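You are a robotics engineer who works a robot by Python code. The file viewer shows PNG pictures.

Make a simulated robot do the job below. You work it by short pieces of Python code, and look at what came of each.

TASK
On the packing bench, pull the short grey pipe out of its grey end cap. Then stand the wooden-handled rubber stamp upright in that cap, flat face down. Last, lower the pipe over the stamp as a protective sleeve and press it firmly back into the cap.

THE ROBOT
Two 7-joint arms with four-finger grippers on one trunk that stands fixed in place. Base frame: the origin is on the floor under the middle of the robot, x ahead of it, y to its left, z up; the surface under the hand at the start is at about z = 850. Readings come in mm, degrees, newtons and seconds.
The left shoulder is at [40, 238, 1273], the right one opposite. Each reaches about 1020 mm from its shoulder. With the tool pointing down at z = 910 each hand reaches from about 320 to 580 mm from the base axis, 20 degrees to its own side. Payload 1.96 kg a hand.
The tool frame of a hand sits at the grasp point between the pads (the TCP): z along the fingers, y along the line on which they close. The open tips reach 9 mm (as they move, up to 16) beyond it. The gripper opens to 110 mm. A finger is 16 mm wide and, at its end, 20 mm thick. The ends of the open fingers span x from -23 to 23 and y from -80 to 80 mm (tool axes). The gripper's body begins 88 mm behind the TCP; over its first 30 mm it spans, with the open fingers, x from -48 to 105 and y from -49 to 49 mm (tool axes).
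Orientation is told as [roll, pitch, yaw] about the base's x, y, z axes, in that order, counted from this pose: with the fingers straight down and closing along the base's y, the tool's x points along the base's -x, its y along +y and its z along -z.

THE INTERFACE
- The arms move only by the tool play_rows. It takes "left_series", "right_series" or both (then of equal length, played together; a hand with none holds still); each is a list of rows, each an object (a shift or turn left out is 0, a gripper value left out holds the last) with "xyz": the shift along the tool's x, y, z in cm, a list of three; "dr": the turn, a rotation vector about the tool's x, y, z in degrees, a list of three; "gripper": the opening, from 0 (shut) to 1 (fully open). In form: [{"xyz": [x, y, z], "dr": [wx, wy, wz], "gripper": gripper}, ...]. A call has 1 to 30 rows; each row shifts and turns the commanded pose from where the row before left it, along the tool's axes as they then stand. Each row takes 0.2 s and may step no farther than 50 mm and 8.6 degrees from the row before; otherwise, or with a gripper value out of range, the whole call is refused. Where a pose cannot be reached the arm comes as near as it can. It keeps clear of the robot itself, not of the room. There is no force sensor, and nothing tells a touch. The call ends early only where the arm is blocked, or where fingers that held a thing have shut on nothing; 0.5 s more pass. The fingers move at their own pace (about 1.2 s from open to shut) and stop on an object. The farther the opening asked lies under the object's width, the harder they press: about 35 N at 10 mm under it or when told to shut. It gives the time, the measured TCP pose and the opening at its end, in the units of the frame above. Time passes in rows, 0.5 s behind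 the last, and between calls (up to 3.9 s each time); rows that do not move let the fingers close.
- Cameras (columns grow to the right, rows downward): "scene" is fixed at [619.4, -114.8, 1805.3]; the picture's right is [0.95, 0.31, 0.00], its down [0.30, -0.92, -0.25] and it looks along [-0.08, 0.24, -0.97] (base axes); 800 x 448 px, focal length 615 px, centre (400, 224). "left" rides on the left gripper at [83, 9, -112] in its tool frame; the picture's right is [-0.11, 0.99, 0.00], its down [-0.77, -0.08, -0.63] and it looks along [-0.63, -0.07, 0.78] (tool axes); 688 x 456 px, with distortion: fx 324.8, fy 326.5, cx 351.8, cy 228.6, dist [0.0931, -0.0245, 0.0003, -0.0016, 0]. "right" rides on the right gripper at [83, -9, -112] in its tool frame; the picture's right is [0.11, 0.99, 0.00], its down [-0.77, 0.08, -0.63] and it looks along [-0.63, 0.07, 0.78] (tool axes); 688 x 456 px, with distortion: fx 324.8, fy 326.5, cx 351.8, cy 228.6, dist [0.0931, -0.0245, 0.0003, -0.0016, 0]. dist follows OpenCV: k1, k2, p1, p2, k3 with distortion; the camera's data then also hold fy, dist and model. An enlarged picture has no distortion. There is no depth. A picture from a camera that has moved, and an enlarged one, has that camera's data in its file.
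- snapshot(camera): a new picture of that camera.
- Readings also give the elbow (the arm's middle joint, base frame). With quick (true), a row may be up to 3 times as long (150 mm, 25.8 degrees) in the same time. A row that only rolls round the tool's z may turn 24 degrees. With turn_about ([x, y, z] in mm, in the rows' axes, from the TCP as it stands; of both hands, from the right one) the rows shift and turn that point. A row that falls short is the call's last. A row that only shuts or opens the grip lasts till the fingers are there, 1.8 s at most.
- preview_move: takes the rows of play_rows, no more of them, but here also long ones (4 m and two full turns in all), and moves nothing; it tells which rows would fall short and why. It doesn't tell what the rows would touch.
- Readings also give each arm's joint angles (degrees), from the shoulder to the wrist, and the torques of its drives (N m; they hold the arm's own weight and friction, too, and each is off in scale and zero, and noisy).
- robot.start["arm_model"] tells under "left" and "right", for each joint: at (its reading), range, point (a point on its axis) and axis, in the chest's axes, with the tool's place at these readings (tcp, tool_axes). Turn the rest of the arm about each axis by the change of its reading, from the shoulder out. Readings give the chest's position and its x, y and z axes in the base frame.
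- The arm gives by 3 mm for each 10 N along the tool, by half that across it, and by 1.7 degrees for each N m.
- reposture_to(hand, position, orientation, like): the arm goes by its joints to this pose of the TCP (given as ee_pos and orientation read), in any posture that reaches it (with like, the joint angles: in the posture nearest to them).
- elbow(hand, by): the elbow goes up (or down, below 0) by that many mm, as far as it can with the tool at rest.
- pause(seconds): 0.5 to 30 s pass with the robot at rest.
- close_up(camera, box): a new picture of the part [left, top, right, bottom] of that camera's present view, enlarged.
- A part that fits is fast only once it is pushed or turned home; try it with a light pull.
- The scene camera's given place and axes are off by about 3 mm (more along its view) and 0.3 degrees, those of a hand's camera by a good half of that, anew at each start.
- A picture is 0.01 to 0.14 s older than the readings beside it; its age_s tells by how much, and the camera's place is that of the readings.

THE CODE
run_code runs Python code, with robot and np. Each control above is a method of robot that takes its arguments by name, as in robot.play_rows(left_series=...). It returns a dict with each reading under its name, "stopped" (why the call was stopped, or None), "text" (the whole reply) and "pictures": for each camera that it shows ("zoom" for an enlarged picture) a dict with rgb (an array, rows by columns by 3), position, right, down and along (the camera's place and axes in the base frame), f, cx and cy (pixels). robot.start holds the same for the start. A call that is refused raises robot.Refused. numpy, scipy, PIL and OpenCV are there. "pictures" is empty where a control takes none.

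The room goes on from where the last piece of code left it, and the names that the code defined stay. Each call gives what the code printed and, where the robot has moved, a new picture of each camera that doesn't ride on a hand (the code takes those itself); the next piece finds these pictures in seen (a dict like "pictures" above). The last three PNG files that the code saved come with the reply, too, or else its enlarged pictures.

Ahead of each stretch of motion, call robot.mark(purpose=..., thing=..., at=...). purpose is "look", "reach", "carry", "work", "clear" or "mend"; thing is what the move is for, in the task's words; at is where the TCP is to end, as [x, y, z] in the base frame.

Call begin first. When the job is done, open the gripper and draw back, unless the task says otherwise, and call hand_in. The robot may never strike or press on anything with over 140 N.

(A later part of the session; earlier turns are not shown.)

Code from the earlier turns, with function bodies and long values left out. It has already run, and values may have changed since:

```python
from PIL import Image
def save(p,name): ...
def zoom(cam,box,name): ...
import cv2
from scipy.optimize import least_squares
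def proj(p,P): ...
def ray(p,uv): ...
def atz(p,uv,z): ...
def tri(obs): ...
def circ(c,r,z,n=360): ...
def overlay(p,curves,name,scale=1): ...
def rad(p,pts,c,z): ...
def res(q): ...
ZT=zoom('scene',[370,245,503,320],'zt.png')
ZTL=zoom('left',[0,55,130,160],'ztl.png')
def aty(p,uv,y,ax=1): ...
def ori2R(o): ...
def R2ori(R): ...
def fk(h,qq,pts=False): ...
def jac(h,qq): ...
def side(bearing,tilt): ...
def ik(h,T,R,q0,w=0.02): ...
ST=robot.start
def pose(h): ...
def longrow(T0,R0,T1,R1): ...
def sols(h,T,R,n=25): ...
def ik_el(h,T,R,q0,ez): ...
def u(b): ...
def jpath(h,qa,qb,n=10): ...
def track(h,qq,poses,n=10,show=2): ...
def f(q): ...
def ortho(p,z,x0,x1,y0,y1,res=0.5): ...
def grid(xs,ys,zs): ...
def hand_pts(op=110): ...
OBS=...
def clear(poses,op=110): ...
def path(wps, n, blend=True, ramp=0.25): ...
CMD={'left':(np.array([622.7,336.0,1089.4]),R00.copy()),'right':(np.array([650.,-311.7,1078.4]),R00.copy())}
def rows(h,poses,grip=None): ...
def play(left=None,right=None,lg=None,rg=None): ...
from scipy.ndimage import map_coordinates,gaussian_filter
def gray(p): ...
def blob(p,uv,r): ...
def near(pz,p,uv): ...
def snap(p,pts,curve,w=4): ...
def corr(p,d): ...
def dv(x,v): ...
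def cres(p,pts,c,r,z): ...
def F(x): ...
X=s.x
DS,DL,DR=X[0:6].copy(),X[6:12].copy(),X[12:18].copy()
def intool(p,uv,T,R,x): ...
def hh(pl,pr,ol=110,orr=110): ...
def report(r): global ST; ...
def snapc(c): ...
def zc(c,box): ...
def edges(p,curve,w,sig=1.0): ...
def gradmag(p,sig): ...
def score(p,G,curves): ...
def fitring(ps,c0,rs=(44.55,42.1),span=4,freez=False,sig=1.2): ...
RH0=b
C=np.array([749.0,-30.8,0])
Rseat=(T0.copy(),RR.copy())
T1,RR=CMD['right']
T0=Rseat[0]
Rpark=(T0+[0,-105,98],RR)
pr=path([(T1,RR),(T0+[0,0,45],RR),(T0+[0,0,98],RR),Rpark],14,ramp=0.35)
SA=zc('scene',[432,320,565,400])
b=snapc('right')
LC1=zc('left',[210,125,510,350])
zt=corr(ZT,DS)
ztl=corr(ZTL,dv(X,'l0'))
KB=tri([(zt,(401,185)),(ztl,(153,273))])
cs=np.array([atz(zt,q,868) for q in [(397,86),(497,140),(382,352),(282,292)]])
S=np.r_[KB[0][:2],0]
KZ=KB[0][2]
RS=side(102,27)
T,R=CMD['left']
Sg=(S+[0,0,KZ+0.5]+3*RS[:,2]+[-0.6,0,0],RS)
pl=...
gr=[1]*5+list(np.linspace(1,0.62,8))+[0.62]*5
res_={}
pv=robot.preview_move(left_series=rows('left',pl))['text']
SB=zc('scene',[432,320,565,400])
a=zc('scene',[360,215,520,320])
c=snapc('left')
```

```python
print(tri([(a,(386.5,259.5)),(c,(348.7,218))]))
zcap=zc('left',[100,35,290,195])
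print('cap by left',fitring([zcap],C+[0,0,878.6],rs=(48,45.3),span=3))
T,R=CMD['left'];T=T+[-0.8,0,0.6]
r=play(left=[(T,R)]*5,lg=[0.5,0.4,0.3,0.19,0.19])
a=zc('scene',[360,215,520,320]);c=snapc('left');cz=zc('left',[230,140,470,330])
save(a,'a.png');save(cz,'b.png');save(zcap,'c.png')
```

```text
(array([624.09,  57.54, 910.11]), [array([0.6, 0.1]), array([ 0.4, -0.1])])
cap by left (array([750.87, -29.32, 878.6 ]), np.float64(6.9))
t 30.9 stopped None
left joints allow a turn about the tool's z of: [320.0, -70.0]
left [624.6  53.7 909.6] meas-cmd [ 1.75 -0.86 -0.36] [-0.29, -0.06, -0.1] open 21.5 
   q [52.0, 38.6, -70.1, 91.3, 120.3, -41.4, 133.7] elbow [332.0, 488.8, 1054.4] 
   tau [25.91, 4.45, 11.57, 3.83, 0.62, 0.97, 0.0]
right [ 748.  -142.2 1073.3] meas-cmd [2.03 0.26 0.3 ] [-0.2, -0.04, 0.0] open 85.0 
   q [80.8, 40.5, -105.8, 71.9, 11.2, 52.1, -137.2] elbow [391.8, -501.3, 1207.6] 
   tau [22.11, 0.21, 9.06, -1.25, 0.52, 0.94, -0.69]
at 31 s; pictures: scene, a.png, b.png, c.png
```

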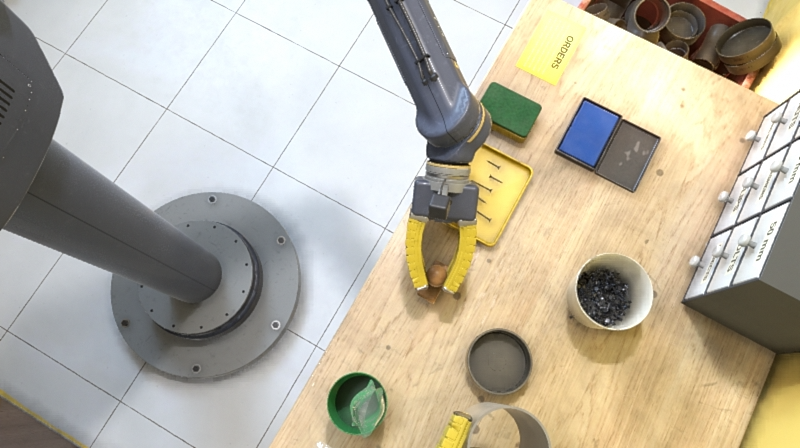

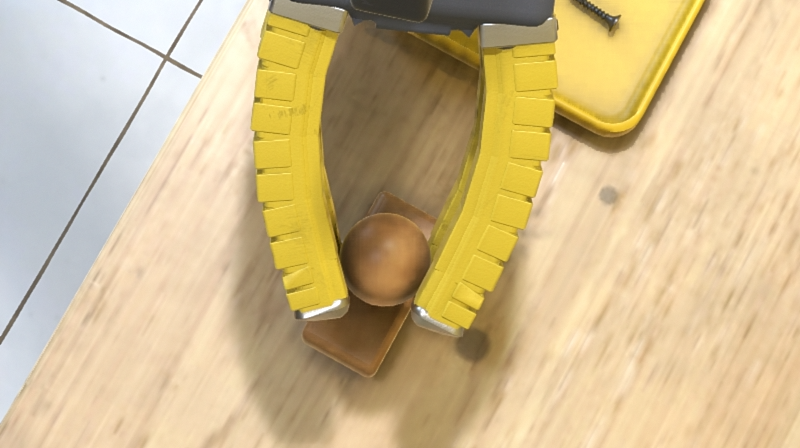

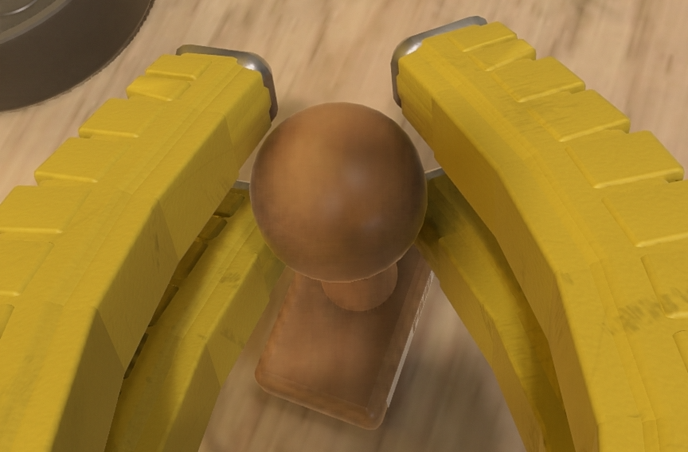

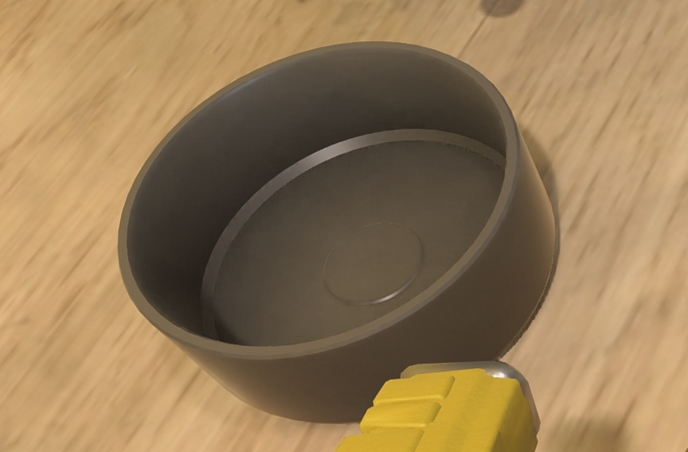

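```python
print('floor',tri([(SB,(391.5,234.5)),(zcap,(373.5,263.5))]), fitring([SB,zcap],C+[0,0,878.6],rs=(48,45.3),span=3,freez=True))
r=play(left=[CMD['left']],lg=0.112)
a=zc('scene',[360,215,520,320]);cz=zc('left',[230,140,470,330])
save(a,'a.png');save(cz,'b.png');save(SB,'c.png')
```

```text
floor (array([749.74, -29.22, 851.93]), [array([ 2.3, -0.8]), array([ 2.4, -0.9])]) (array([749.26, -29.41, 878.12]), np.float64(13.58))
t 31.7 stopped None
left joints allow a turn about the tool's z of: [320.0, -70.0]
left [624.6  53.7 909.9] meas-cmd [ 1.75 -0.86 -0.06] [-0.29, -0.06, -0.1] open 20.3 
   q [52.0, 38.6, -70.1, 91.3, 120.4, -41.5, 133.7] elbow [332.0, 488.8, 1054.4] 
   tau [25.96, 5.52, 10.38, 3.91, 0.6, 0.83, 0.14]
right [ 748.  -142.2 1073.3] meas-cmd [2.03 0.26 0.3 ] [-0.1, -0.02, -0.0] open 85.0 
   q [80.8, 40.5, -105.8, 71.9, 11.2, 52.1, -137.2] elbow [391.8, -501.3, 1207.6] 
   tau [22.18, 0.14, 9.25, -1.24, 0.51, 0.94, -0.69]
at 32 s; pictures: scene, a.png, b.png, c.png
```

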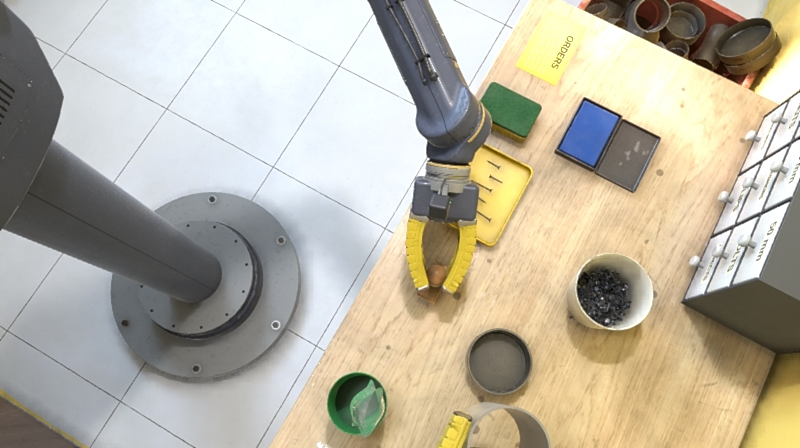

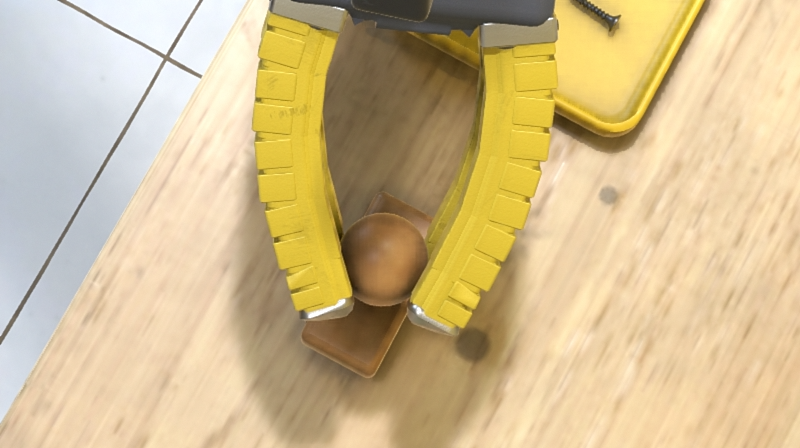

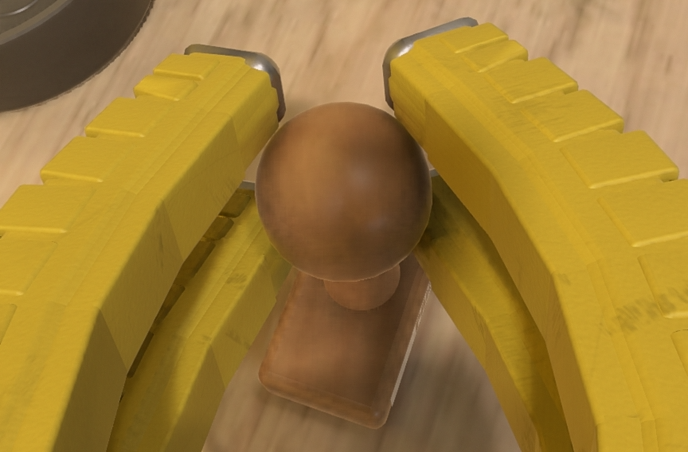

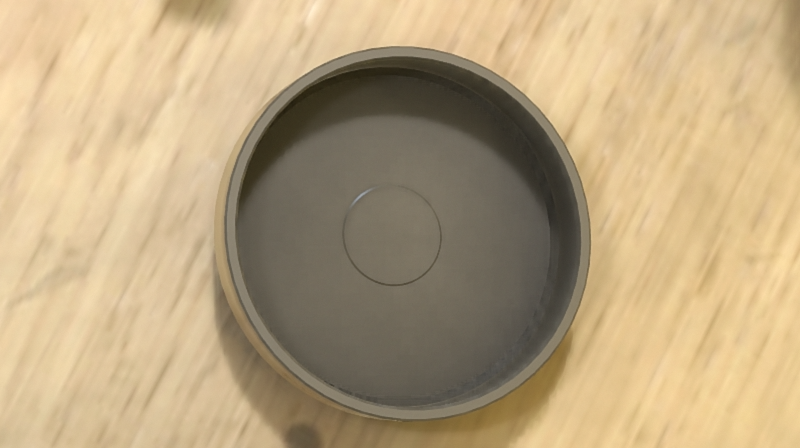

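```python
C=np.array([749.2,-29.5,0])
Ts,R=CMD['left'];dS=C-np.array([623.3,56.5,0])
pl=path([(Ts,R),(Ts+[0,0,58],R),(Ts+dS+[0,0,62],R),(Ts+dS+[0,0,34],R)],14,ramp=0.35)
print(np.array([p[0]-Ts for p in pl]).round())
robot.mark(purpose='carry',thing='wooden-handled rubber stamp',at=[float(v) for v in Ts+dS+[0,0,2.5]])
r=play(left=pl)
a=zc('scene',[432,310,565,400]);cz=zc('left',[230,140,470,330]);c=snapc('left')
save(a,'a.png');save(cz,'b.png');save(c,'c.png')
```

```text
[[  0.  -0.   2.]
 [  0.  -0.   9.]
 [  2.  -2.  20.]
 [  8.  -5.  34.]
 [ 20. -13.  47.]
 [ 36. -25.  56.]
 [ 54. -37.  59.]
 [ 72. -49.  60.]
 [ 90. -61.  59.]
 [106. -72.  56.]
 [118. -80.  50.]
 [124. -85.  43.]
 [126. -86.  36.]
 [126. -86.  34.]]
t 34.8 stopped None
left joints allow a turn about the tool's z of: [310.0, -60.0]
left [748.7 -33.  942.9] meas-cmd [-0.05 -1.56 -1.06] [-0.28, -0.11, -0.11] open 20.3 
   q [61.1, 19.4, -67.3, 62.5, 128.0, -52.8, 129.5] elbow [417.3, 354.7, 1075.8] 
   tau [33.94, 0.48, 11.23, 4.91, 0.82, 1.17, 0.2]
right [ 748.  -142.2 1073.3] meas-cmd [2.03 0.26 0.3 ] [-0.1, -0.02, 0.1] open 83.9 
   q [80.7, 40.5, -105.7, 71.9, 11.2, 52.1, -137.2] elbow [391.8, -501.3, 1207.6] 
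   tau [22.02, 0.19, 9.02, -1.12, 0.48, 0.97, -0.69]
at 35 s; pictures: scene, a.png, b.png, c.png
```

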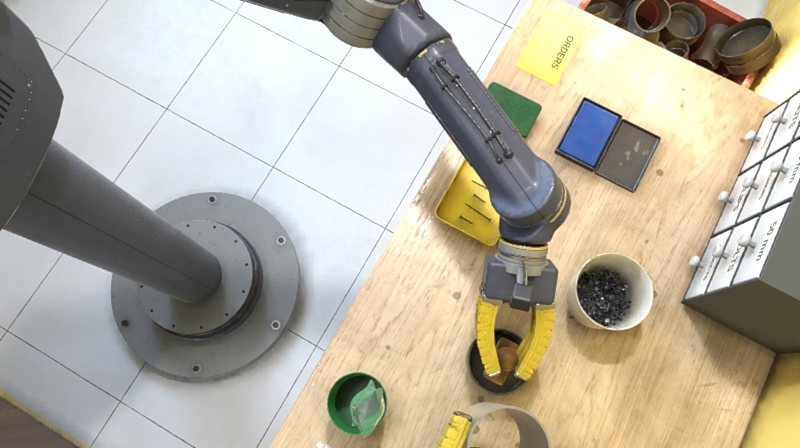

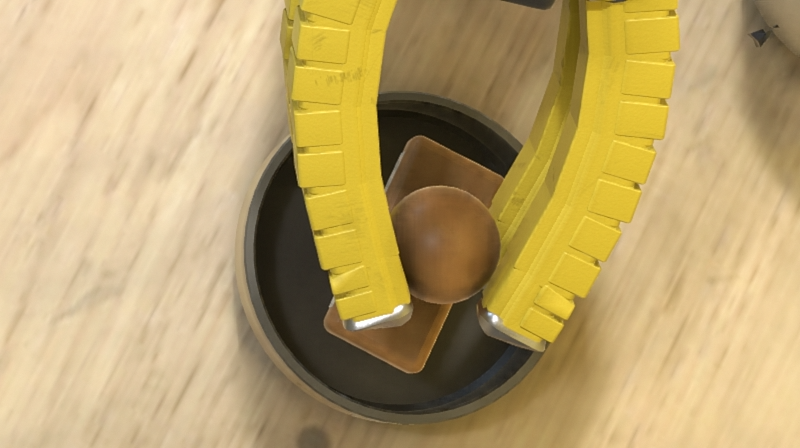

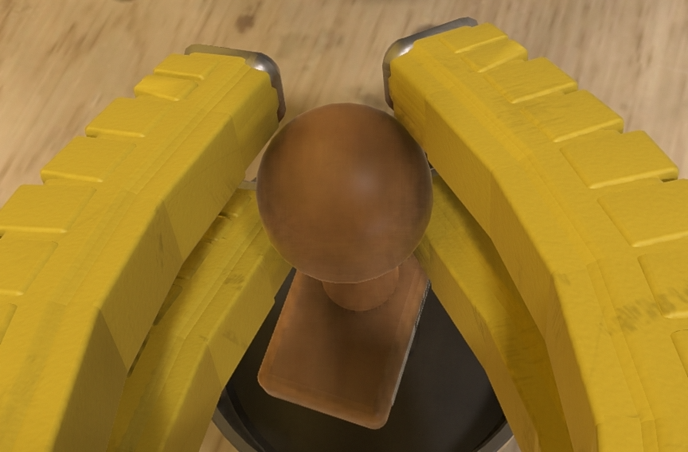

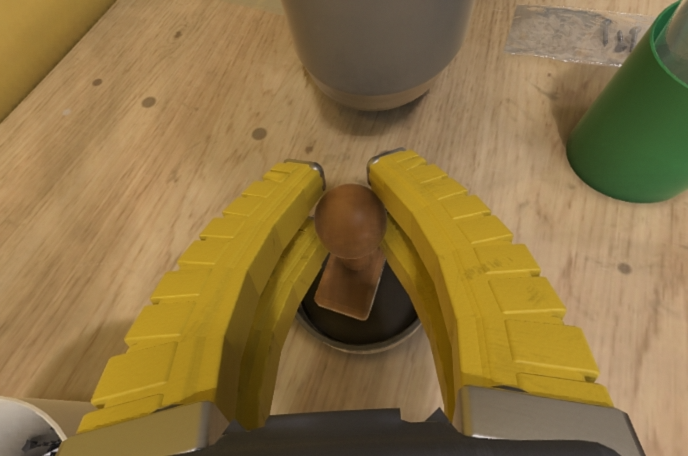

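```python
print('knob',tri([(a,(444.5,244.5)),(cz,(344.5,193))]))
pc=np.array([atz(a,q,868+33) for q in [(414,132),(321,326),(418,377)]]);print(pc,(pc[0]+pc[2])/2)
b2=snapc('right')
def inhand(p): 
    q={**RH0,'rgb':p['rgb']};return fitring([q],np.array([771.8,24.9,1015.0]),span=2,freez=True)
print(inhand(RH0),inhand(b),inhand(b2))
Image.fromarray(np.vstack([b2['rgb'],np.abs(b2['rgb'].astype(int)-b['rgb']).clip(0,85)*3]).astype(np.uint8)).save('a.png')
```

```text
knob (array([749.02, -29.45, 943.39]), [array([-0.5, -0.1]), array([-0.8, -0.1])])
[[738.79   2.72 901.  ]
 [727.99 -58.33 901.  ]
 [758.2  -63.45 901.  ]] [748.5  -30.37 901.  ]
(array([ 771.79,   24.91, 1015.39]), np.float64(13.46)) (array([ 771.9,   25. , 1015.3]), np.float64(12.94)) (array([ 771.81,   24.91, 1015.38]), np.float64(13.62))
at 35 s; pictures: a.png
```

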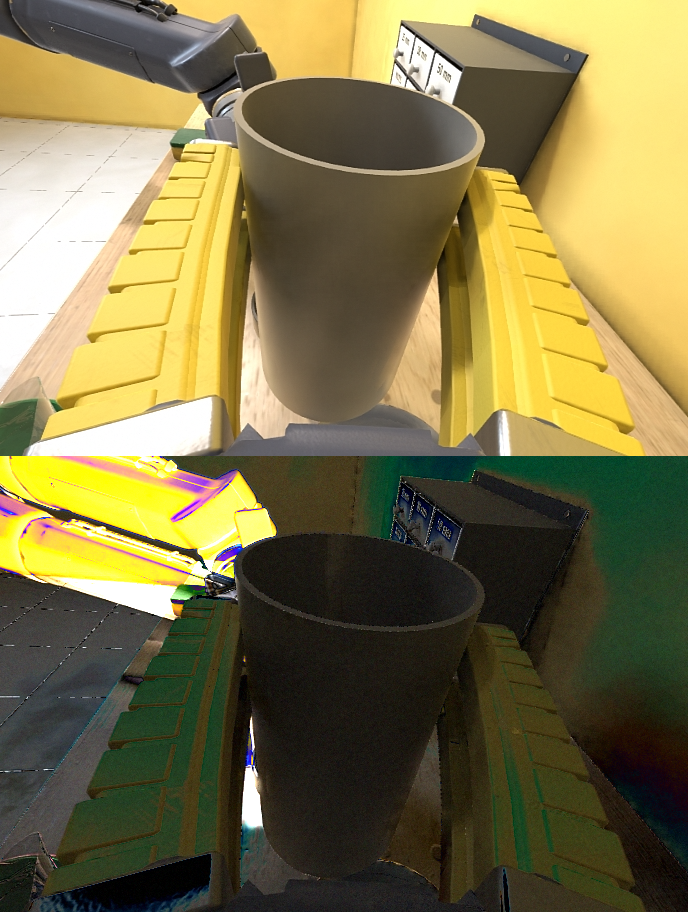

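```python
T,R=CMD['left']
r=play(left=path([(T,R),(T+[0.2,0.3,-31.5],R)],7,ramp=0.45))
a=zc('scene',[432,310,565,400]);cz=zc('left',[230,140,470,330])
save(a,'a.png');save(cz,'b.png')
```

```text
t 36.3 stopped None
left joints allow a turn about the tool's z of: [310.0, -60.0]
left [748.6 -32.  913.7] meas-cmd [-0.35 -0.86  1.24] [-0.39, -0.08, -0.1] open 20.3 
   q [58.8, 17.8, -65.9, 58.9, 128.7, -53.5, 125.4] elbow [415.9, 344.6, 1058.5] 
   tau [31.71, 0.24, 9.03, 4.1, 0.59, 0.63, 0.11]
right [ 748.  -142.1 1073.3] meas-cmd [2.03 0.36 0.3 ] [-0.1, -0.03, -0.2] open 83.9 
   q [80.7, 40.5, -105.7, 71.9, 11.2, 52.1, -137.2] elbow [391.8, -501.3, 1207.6] 
   tau [22.08, 0.05, 8.96, -1.35, 0.48, 1.02, -0.7]
at 36 s; pictures: scene, a.png, b.png
```

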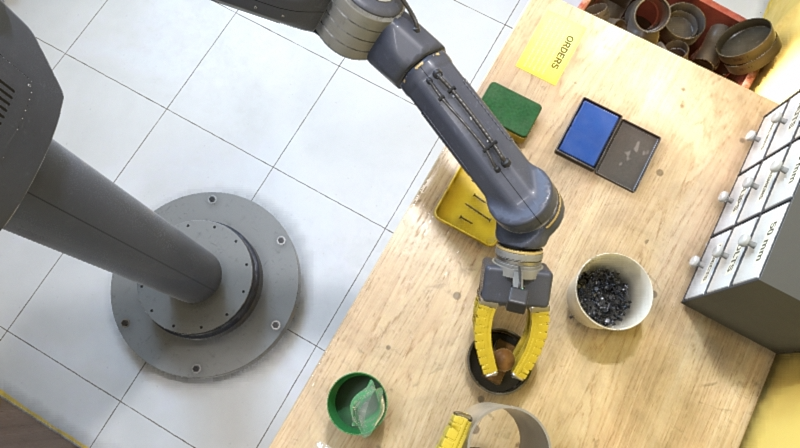

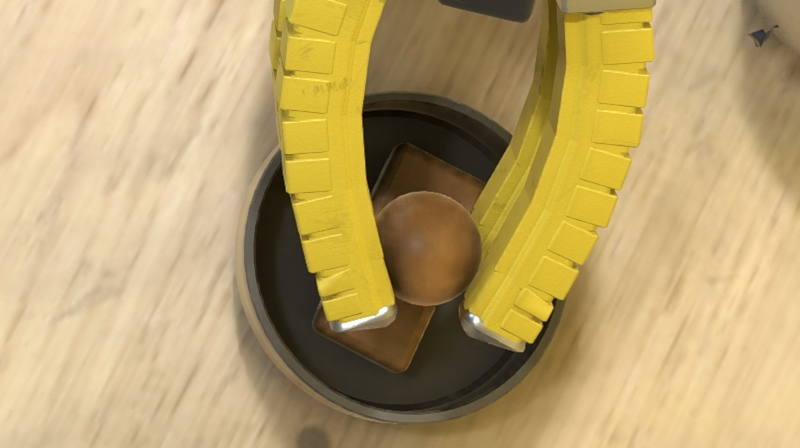

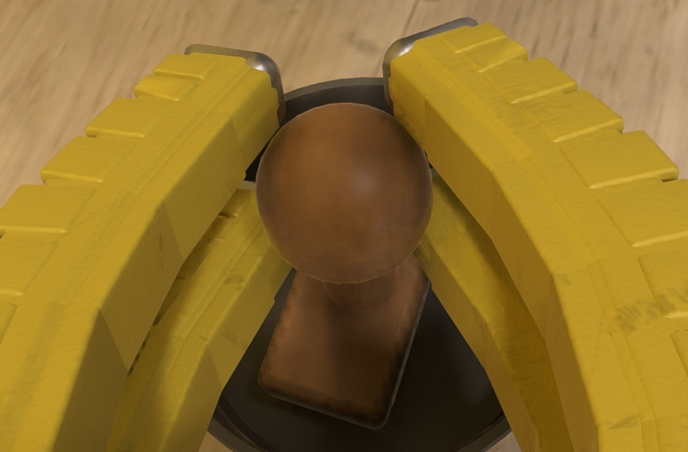

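```python
T,R=CMD['left'];T1=T+[0,0,-1.5]
Lw=(T1+112*u(102)+[0,0,42],side(102,20))
pl=[(T1,R),(T1,R),(T1,R),(T1,R)]+path([(T1,R),Lw],9,ramp=0.4)
gr=[0.112,0.112,0.25,0.5]+[0.5]*9
OBS.pop('stamp');OBS.pop('stampb')
print(clear(pl,55))
robot.mark(purpose='clear',thing='wooden-handled rubber stamp',at=[float(v) for v in Lw[0]])
r=play(left=pl,lg=gr)
SC=zc('scene',[432,320,565,400]);c=snapc('left')
print('cap',fitring([SC],C+[0,0,878.6],rs=(48,45.3),span=3))
uv=proj(c,C+[0,0,880])[0];print(uv);BOX=[int(uv[0]-100),int(uv[1]-70),int(uv[0]+100),int(uv[1]+70)]
LCz=zc('left',BOX)
print('cap left',fitring([LCz],C+[0,0,878.6],rs=(48,45.3),span=3))
save(SC,'a.png');save(c,'b.png');save(LCz,'c.png')
```

```text
{('fing', 'cap'): 5.4}
t 40.2 stopped None
left joints allow a turn about the tool's z of: [310.0, -70.0]
left [725.9  77.3 952.3] meas-cmd [ 0.23 -1.11 -0.66] [0.23, -0.13, -0.13] open 56.2 
   q [54.1, 30.1, -58.0, 68.9, 137.6, -59.1, 122.0] elbow [371.4, 434.7, 1054.4] 
   tau [30.45, 2.5, 10.67, 4.18, 1.04, 0.86, 0.11]
right [ 748.  -142.1 1073.3] meas-cmd [2.03 0.36 0.3 ] [-0.1, -0.02, 0.0] open 83.9 
   q [80.7, 40.5, -105.7, 71.9, 11.2, 52.1, -137.2] elbow [391.8, -501.3, 1207.6] 
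   tau [22.12, 0.08, 8.9, -1.47, 0.47, 1.0, -0.7]
cap (array([749.17, -29.63, 878.6 ]), np.float64(9.79))
[353.51 146.91]
cap left (array([748.44, -28.24, 878.6 ]), np.float64(7.19))
at 40 s; pictures: scene, a.png, b.png, c.png
```

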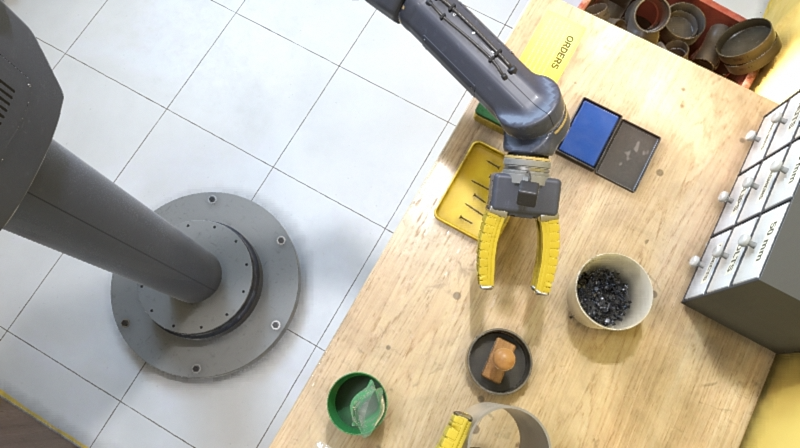

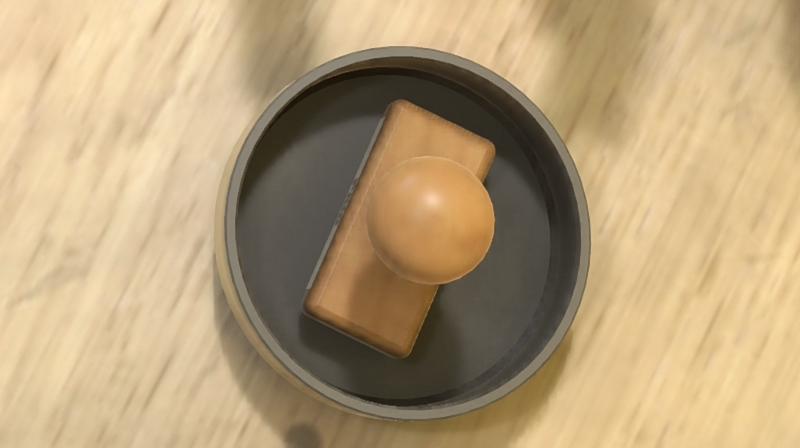

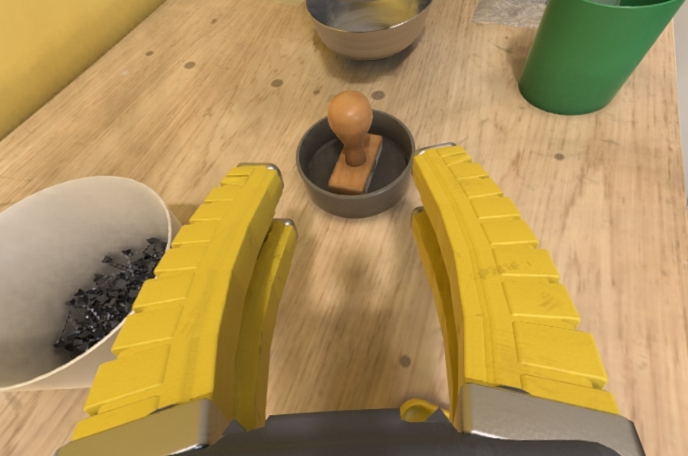

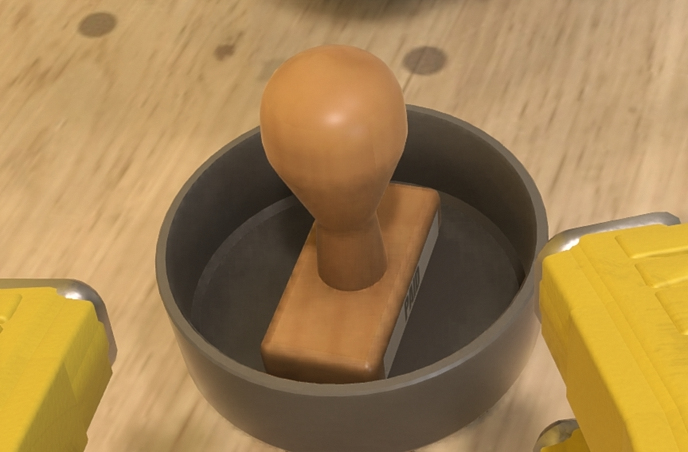

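```python
Tp,RR=CMD['right'];Tc=Rseat[0]+[0.1,1.2,0]
pr=path([(Tp,RR),(Tc+[0,0,102],RR),(Tc+[0,0,65],RR),(Tc+[0,0,29],RR)],15,ramp=0.4)
print(np.array([p[0]-Tc for p in pr]).round())
pv=robot.preview_move(right_series=rows('right',pr))['text'];print(pv);assert 'every row' in pv
robot.mark(purpose='carry',thing='short grey pipe',at=[float(v) for v in Tc])
r=play(right=pr)
a=zc('scene',[440,310,580,400]);b=snapc('right');cz=zc('left',BOX)
zt_=1015.4+ST['right_ee_pos'][2]-975.5
print('top',fitring([a],C+[0,0,zt_]),fitring([b],C+[0,0,zt_],freez=True),fitring([a,b],C+[0,0,zt_],freez=True),inhand(b))
save(a,'a.png');save(cz,'b.png');bz=zc('right',[235,320,435,440]);save(bz,'c.png')
```

```text
[[  -0. -105.   98.]
 [  -0. -100.   98.]
 [  -0.  -92.   98.]
 [  -0.  -82.   99.]
 [  -0.  -68.   99.]
 [  -0.  -51.   98.]
 [  -0.  -33.   97.]
 [  -0.  -14.   94.]
 [  -0.   -0.   84.]
 [   0.    0.   67.]
 [   0.    0.   54.]
 [   0.    0.   43.]
 [   0.    0.   35.]
 [  -0.    0.   31.]
 [   0.    0.   29.]]
every row is in reach
t 43.7 stopped None
right joints allow a turn about the tool's z of: [340.0, -70.0]
left [725.9  76.9 952.1] meas-cmd [ 0.23 -1.51 -0.86] [0.22, -0.09, -0.22] open 56.2 
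   q [54.1, 30.1, -58.1, 68.9, 137.6, -59.1, 122.0] elbow [373.1, 435.8, 1052.7] 
   tau [30.96, 4.03, 9.94, 4.67, 0.97, 0.81, 0.2]
right [ 746.   -36.4 1003.6] meas-cmd [-0.07 -0.14 -0.4 ] [-0.1, -0.01, 0.0] open 83.9 
   q [73.1, 30.1, -102.4, 68.2, 16.4, 45.0, -143.4] elbow [420.5, -434.6, 1150.4] 
   tau [22.54, -0.26, 8.99, 0.7, 0.34, 0.97, -0.73]
top (array([ 749.31,  -28.37, 1043.5 ]), np.float64(11.23)) (array([ 748.22,  -28.21, 1043.15]), np.float64(12.56)) (array([ 749.35,  -28.25, 1042.85]), np.float64(21.32)) (array([ 771.75,   24.92, 1015.39]), np.float64(12.56))
at 44 s; pictures: scene, a.png, b.png, c.png
```

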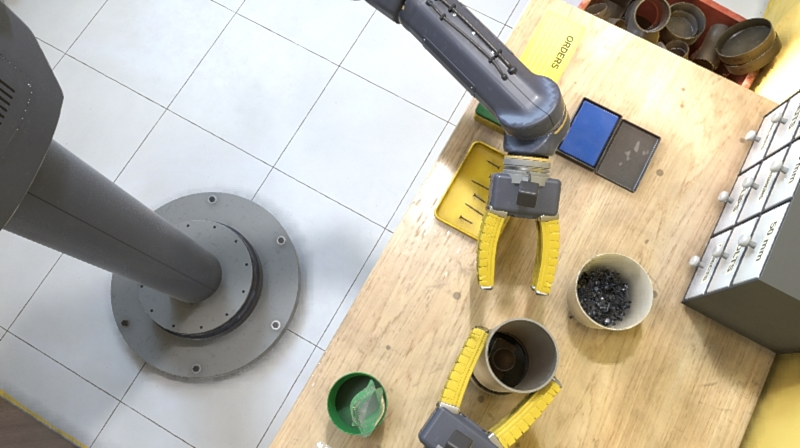

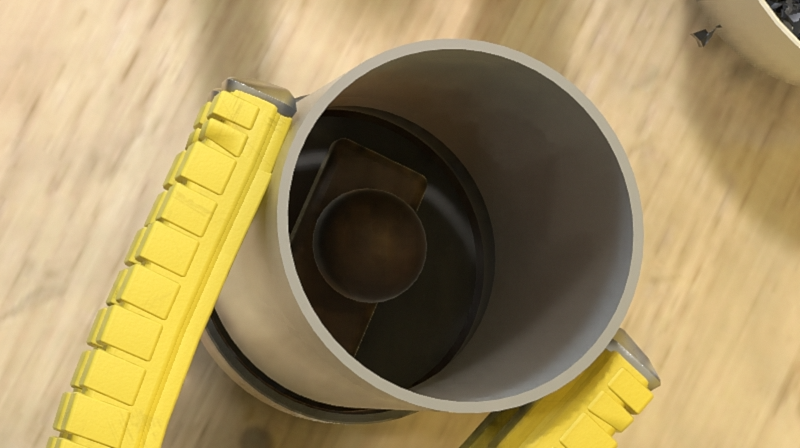

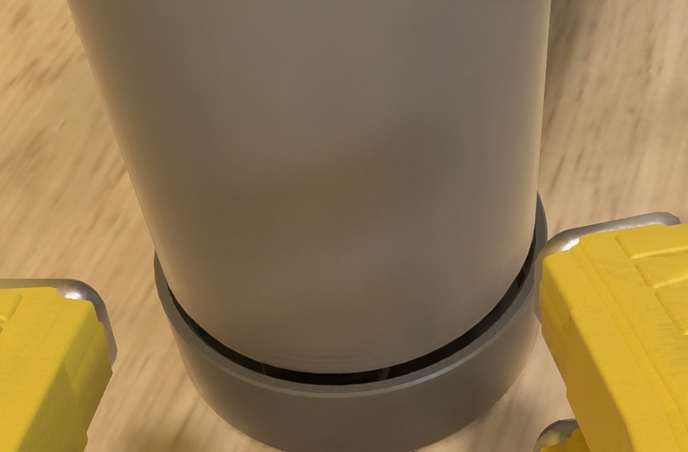

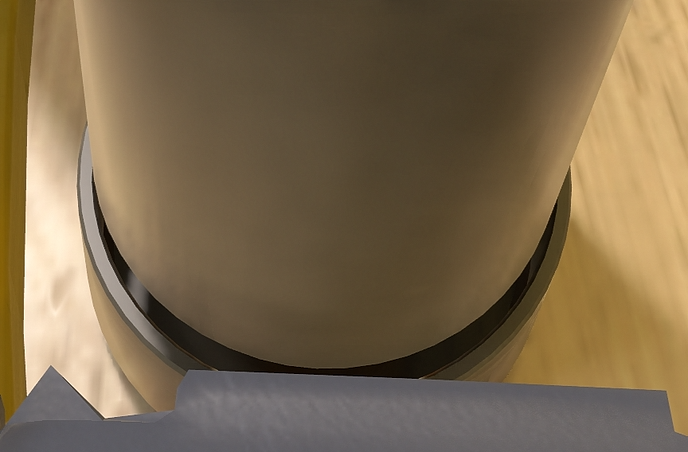

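```python
def colscan(p,xs,y0f,thr=None):
    g=gaussian_filter(gray(p),0.8);A=[];B=[]
    for x in xs:
        y0=int(y0f(x));v=g[y0-22:y0+22,x];m=np.argmin(v[10:-10])+10
        t1=(v[m]+v[max(m-14,0)])/2;t2=(v[m]+v[m:m+14].max())/2
        i=m
        while i>0 and v[i]<t1:i-=1
        j=m
        while j<len(v)-1 and v[j]<t2:j+=1
        A.append(np.array([x,y0-22+i+(v[i]-t1)/(v[i]-v[i+1])]));B.append(np.array([x,y0-22+j-(v[j]-t2)/(v[j]-v[j-1])]))
    return A,B
cb=circ(C,44.5,883);ci=circ(C,45.3,878.4)
Lb=snap(cz,[(175,298),(200,329),(240,355),(285,369),(330,373),(370,370),(420,357),(460,337),(495,306),(520,268),(532,239)],cb,2.5)
Lc=snap(LCz,[(200,336),(240,364),(420,369),(460,348),(500,314),(524,275),(167,265),(180,205),(225,158),(450,126),(505,165),(533,215)],ci,2.5)
Lc2=snap(cz,[(240,364),(285,379),(330,384),(370,382),(420,369),(460,348)],ci,2.5)
Rb=snap(bz,[(105,225),(135,278),(180,323),(240,354),(320,368),(400,358),(460,331),(510,286),(545,230)],cb,4)
Rc=snap(bz,[(102,243),(126,294),(160,334),(200,362),(450,360),(500,320),(535,272),(553,225)],ci,4)
def f(x):
    return np.r_[cres(cz,Lc+Lc2,x[0:2],x[7],878.4),cres(bz,Rc,x[2:4],x[7],878.4),cres(cz,Lb,x[0:2]+x[4:6],x[8],x[6]),cres(bz,Rb,x[2:4]+x[4:6],x[8],x[6]),(x[8]-44.4)/.2]
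s=least_squares(f,[749,-29,749,-29,0,0,883,45.3,44.5],loss='soft_l1');print(s.x,s.fun.round(1))
```

```text
[748.57 -28.65 748.01 -29.74  -0.03   1.79 884.48  45.09  44.46] [-1.  -0.7 -0.6 -0.6 -0.4 -0.3  0.1  0.3 -1.5 -0.4 -1.2  1.1  0.7  0.5  0.3  0.2 -0.  -0.2  1.4  0.8  0.7 -2.8 -3.4  0.2  0.7  1.1 -1.1 -2.7 -0.6
  0.4  0.8  1.3  1.1  0.3 -1.1 -1.6 -0.1  1.1  5.7 -0.5 -1.  -0.7 -0.6  0.3  0.9  2.2  0.3]
at 44 s; pictures: none, as the robot has not moved
```

```python
xprev=s.x.copy()
T,RR=CMD['right']
r=play(right=[(T+[0,-1.2,-1.5],RR),(T+[0,-1.8,-3.5],RR)])
def lineup(zb):
    a=zc('scene',[440,310,580,400]);b=snapc('right');cz=zc('left',BOX);bz=zc('right',[235,320,435,440])
    zt_=1014.9+ST['right_ee_pos'][2]-975.5
    print('top',fitring([a],C+[0,0,zt_]),inhand(b))
    save(a,'a.png');save(cz,'b.png');save(bz,'c.png');return a,b,cz,bz
a,b,cz,bz=lineup(881)
```

```text
t 44.3 stopped None
right joints allow a turn about the tool's z of: [340.0, -70.0]
left [725.9  76.8 952.1] meas-cmd [ 0.23 -1.61 -0.86] [0.22, -0.09, -0.22] open 56.2 
   q [54.1, 30.1, -58.1, 68.9, 137.6, -59.1, 122.0] elbow [373.1, 435.8, 1052.7] 
   tau [31.63, 3.27, 10.83, 4.88, 1.07, 0.83, 0.1]
right [746.8 -38.6 999.3] meas-cmd [ 0.73 -0.54 -1.2 ] [-0.0, -0.0, -0.1] open 83.9 
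   q [72.8, 30.0, -102.4, 67.6, 16.1, 45.6, -143.5] elbow [420.7, -432.8, 1147.3] 
   tau [22.7, -0.01, 8.7, 0.11, 0.32, 1.03, -0.7]
top (array([ 749.96,  -29.85, 1038.7 ]), np.float64(11.34)) (array([ 771.75,   24.91, 1015.39]), np.float64(13.32))
at 44 s; pictures: scene, a.png, b.png, c.png
```

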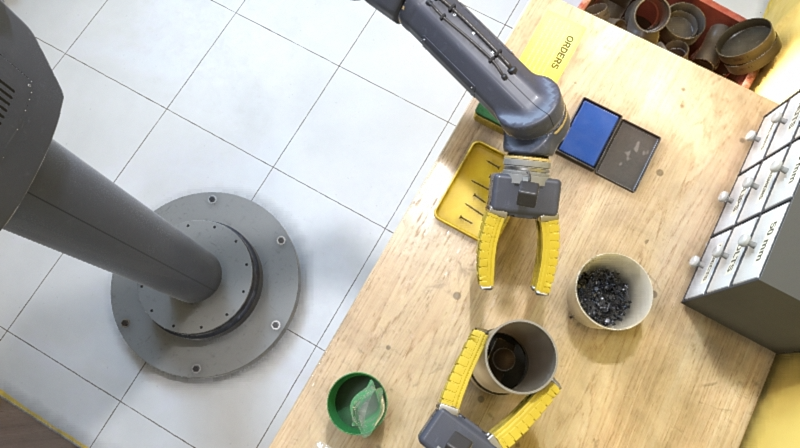

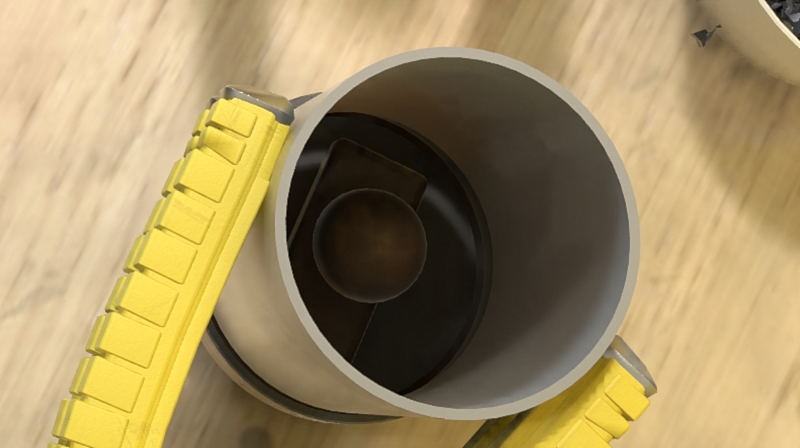

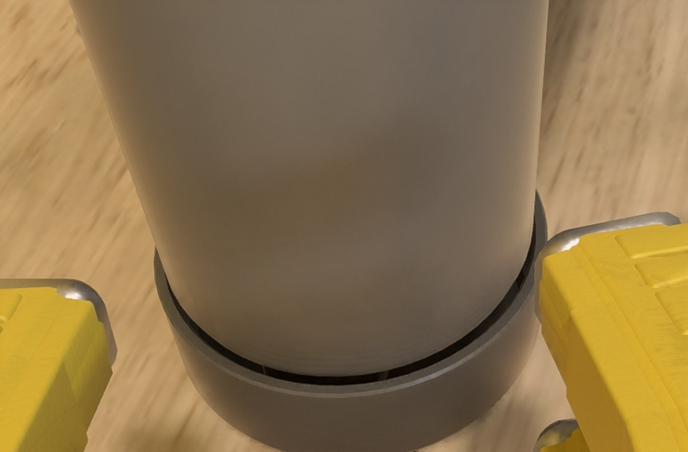

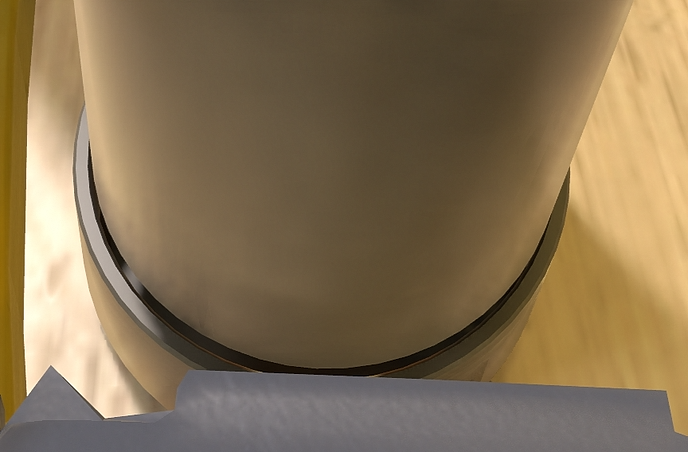

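```python
T,RR=CMD['right']
robot.mark(purpose='work',thing='short grey pipe',at=[float(T[0]-0.6),float(T[1]),975.])
r=play(right=[(T+[-0.6,0,-z],RR) for z in (0.6,1.6,3,5,8,11,14)])
a,b,cz,bz=lineup(867)
```

```text
t 46.0 stopped None
right joints allow a turn about the tool's z of: [340.0, -60.0]
left [725.9  76.9 952.1] meas-cmd [ 0.23 -1.51 -0.86] [0.22, -0.09, -0.22] open 56.2 
   q [54.1, 30.1, -58.1, 68.9, 137.6, -59.1, 122.0] elbow [372.5, 436.2, 1057.4] 
   tau [30.95, 4.48, 11.12, 4.83, 0.95, 0.79, 0.14]
right [745.4 -38.  986.7] meas-cmd [-0.07  0.06  0.2 ] [-0.09, -0.04, 0.1] open 83.9 
   q [71.4, 29.4, -102.0, 66.0, 15.2, 46.8, -144.3] elbow [416.7, -426.4, 1138.1] 
   tau [22.65, -0.04, 8.71, 0.24, 0.4, 1.06, -0.71]
top (array([ 749.1 ,  -30.25, 1026.1 ]), np.float64(11.19)) (array([ 771.74,   24.86, 1015.42]), np.float64(13.19))
at 46 s; pictures: scene, a.png, b.png, c.png
```

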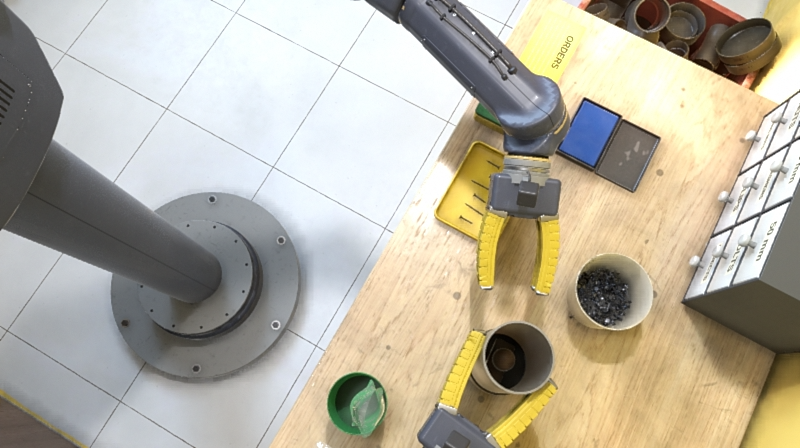

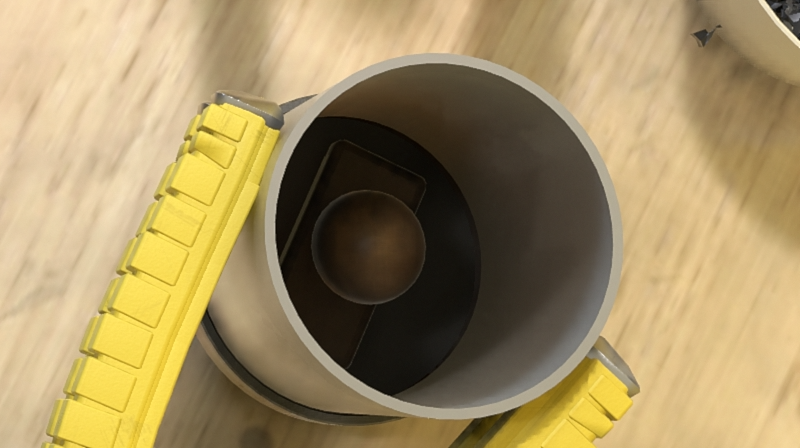

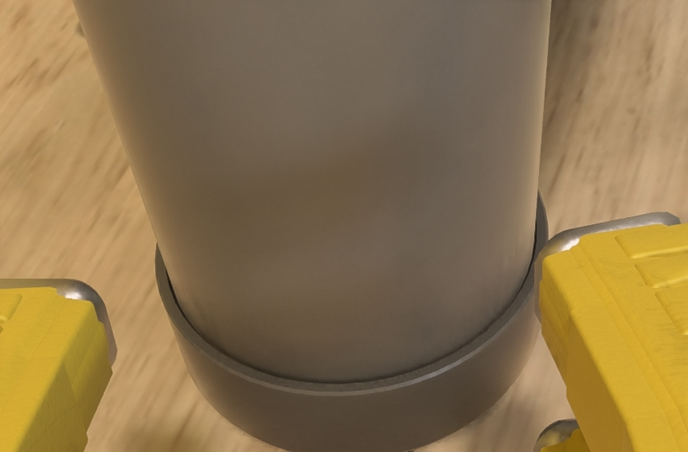

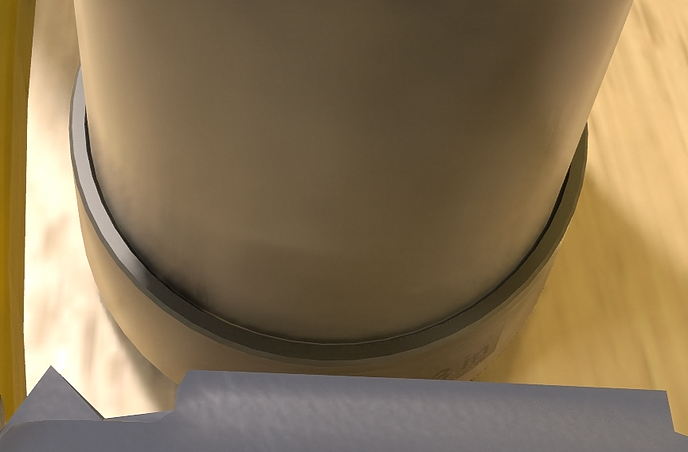

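```python
T,RR=CMD['right'];tau0=np.array(ST['right_joint torques'])
r=play(right=[(T+[0,0,-z],RR) for z in (2,5,8,10.5,12.5,14.5,16,17,17)],rg=0.6)
a,b,cz,bz=lineup(856)
def force(tau0):
    J=jac('right',ST['right_joint angles']);d=np.array(ST['right_joint torques'])-tau0
    return np.linalg.lstsq(J[:3].T/1000,d,rcond=None)[0]
print('force',force(tau0))
print('top by right',fitring([b],C+[0,0,1015.4],freez=True),'scene',fitring([a],C+[0,0,1015.4],freez=True))
```

```text
t 47.9 stopped None
right joints allow a turn about the tool's z of: [340.0, -60.0]
left [725.5  76.9 952.4] meas-cmd [-0.17 -1.51 -0.56] [0.23, -0.13, -0.23] open 56.2 
   q [54.1, 30.1, -58.1, 68.9, 137.6, -59.1, 122.0] elbow [370.0, 434.7, 1055.5] 
   tau [30.27, 3.78, 10.51, 4.6, 1.08, 0.89, 0.13]
right [746.9 -37.5 975.4] meas-cmd [1.43 0.56 5.9 ] [0.17, -0.25, 0.1] open 85.1 
   q [70.1, 28.7, -101.4, 64.3, 14.3, 48.0, -145.0] elbow [418.3, -424.5, 1128.4] 
   tau [17.56, 0.41, 4.14, -0.58, -0.55, -0.3, -0.63]
top (array([ 749.16,  -29.97, 1014.8 ]), np.float64(11.37)) (array([ 771.92,   25.25, 1015.3 ]), np.float64(13.01))
force [ 0.16  0.14 -7.93]
top by right (array([ 749.06,  -30.76, 1015.22]), np.float64(13.31)) scene (array([ 749.29,  -29.89, 1013.97]), np.float64(11.43))
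at 48 s; pictures: scene, a.png, b.png, c.png
```

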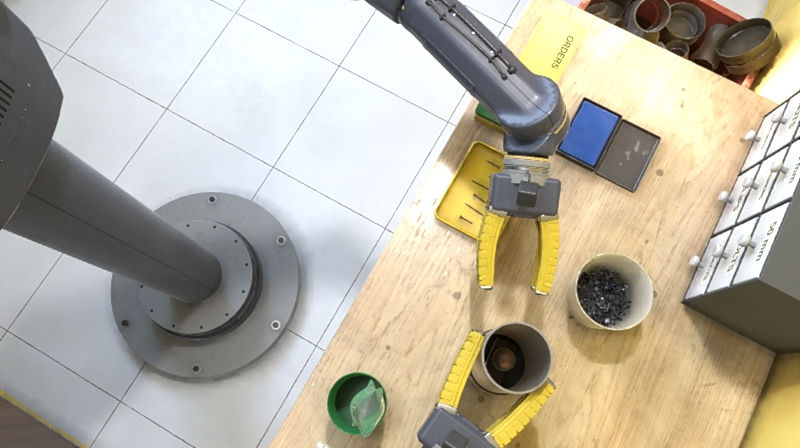

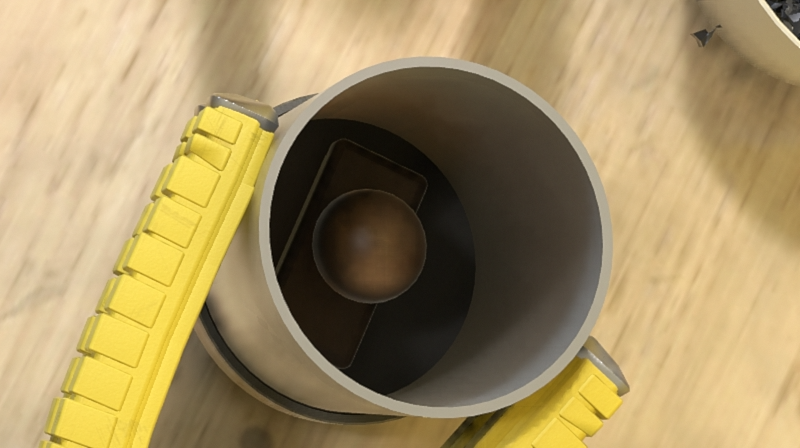

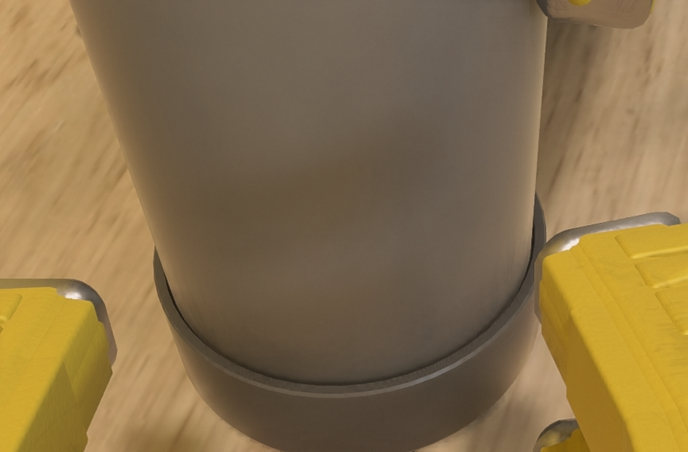

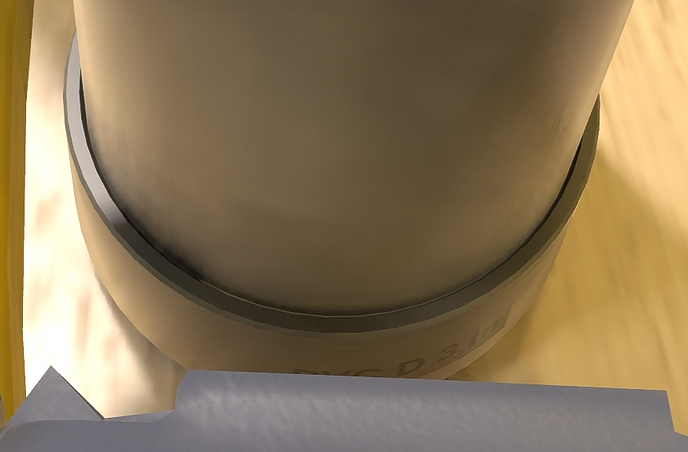

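```python
def rimrow(p):
    g=gaussian_filter(gray(p),0.6);v=g[395:420,322:340].mean(1);i=np.argmin(v);return 395+i+0.5*(v[i-1]-v[i+1])/(v[i-1]-2*v[i]+v[i+1])
print('rim row first',rimrow(RH0),'now',rimrow(b))
T,RR=CMD['right']
r=play(right=[(T+[-0.1*z,0,-z],RR) for z in (2,4,6,8,10,10)])
a,b,cz,bz=lineup(856)
print('force',force(tau0),'rim row',rimrow(b))
print('top by right',fitring([b],C+[0,0,1015.4],freez=True))
Image.fromarray(np.vstack([cv2.resize(np.asarray(p['rgb'][320:440,235:435]).astype(np.uint8),None,fx=4,fy=4,interpolation=cv2.INTER_CUBIC) for p in (RH0,b)])).save('c.png')
```

```text
rim row first 407.89899736335127 now 407.8032461545269
t 49.3 stopped None
right joints allow a turn about the tool's z of: [340.0, -60.0]
left [725.8  78.5 952.7] meas-cmd [ 0.13  0.09 -0.26] [0.24, -0.16, -0.24] open 56.2 
   q [54.1, 30.1, -58.1, 68.9, 137.6, -59.1, 122.0] elbow [370.0, 434.7, 1055.5] 
   tau [30.77, 3.97, 9.66, 4.5, 0.94, 0.94, 0.01]
right [745.7 -38.2 973.4] meas-cmd [ 1.23 -0.14 13.9 ] [0.84, -0.31, 0.2] open 85.1 
   q [69.5, 28.3, -100.9, 63.3, 13.9, 49.2, -145.3] elbow [418.0, -420.7, 1122.5] 
   tau [10.31, -0.04, -1.88, -2.72, -2.03, -2.29, -0.77]
top (array([ 749.43,  -29.45, 1012.8 ]), np.float64(11.39)) (array([ 773.87,   26.82, 1015.03]), np.float64(10.02))
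force [  4.05   2.71 -20.46] rim row 408.5100401091651
top by right (array([ 749.27,  -28.92, 1014.12]), np.float64(13.11))
at 49 s; pictures: scene, a.png, b.png, c.png
```

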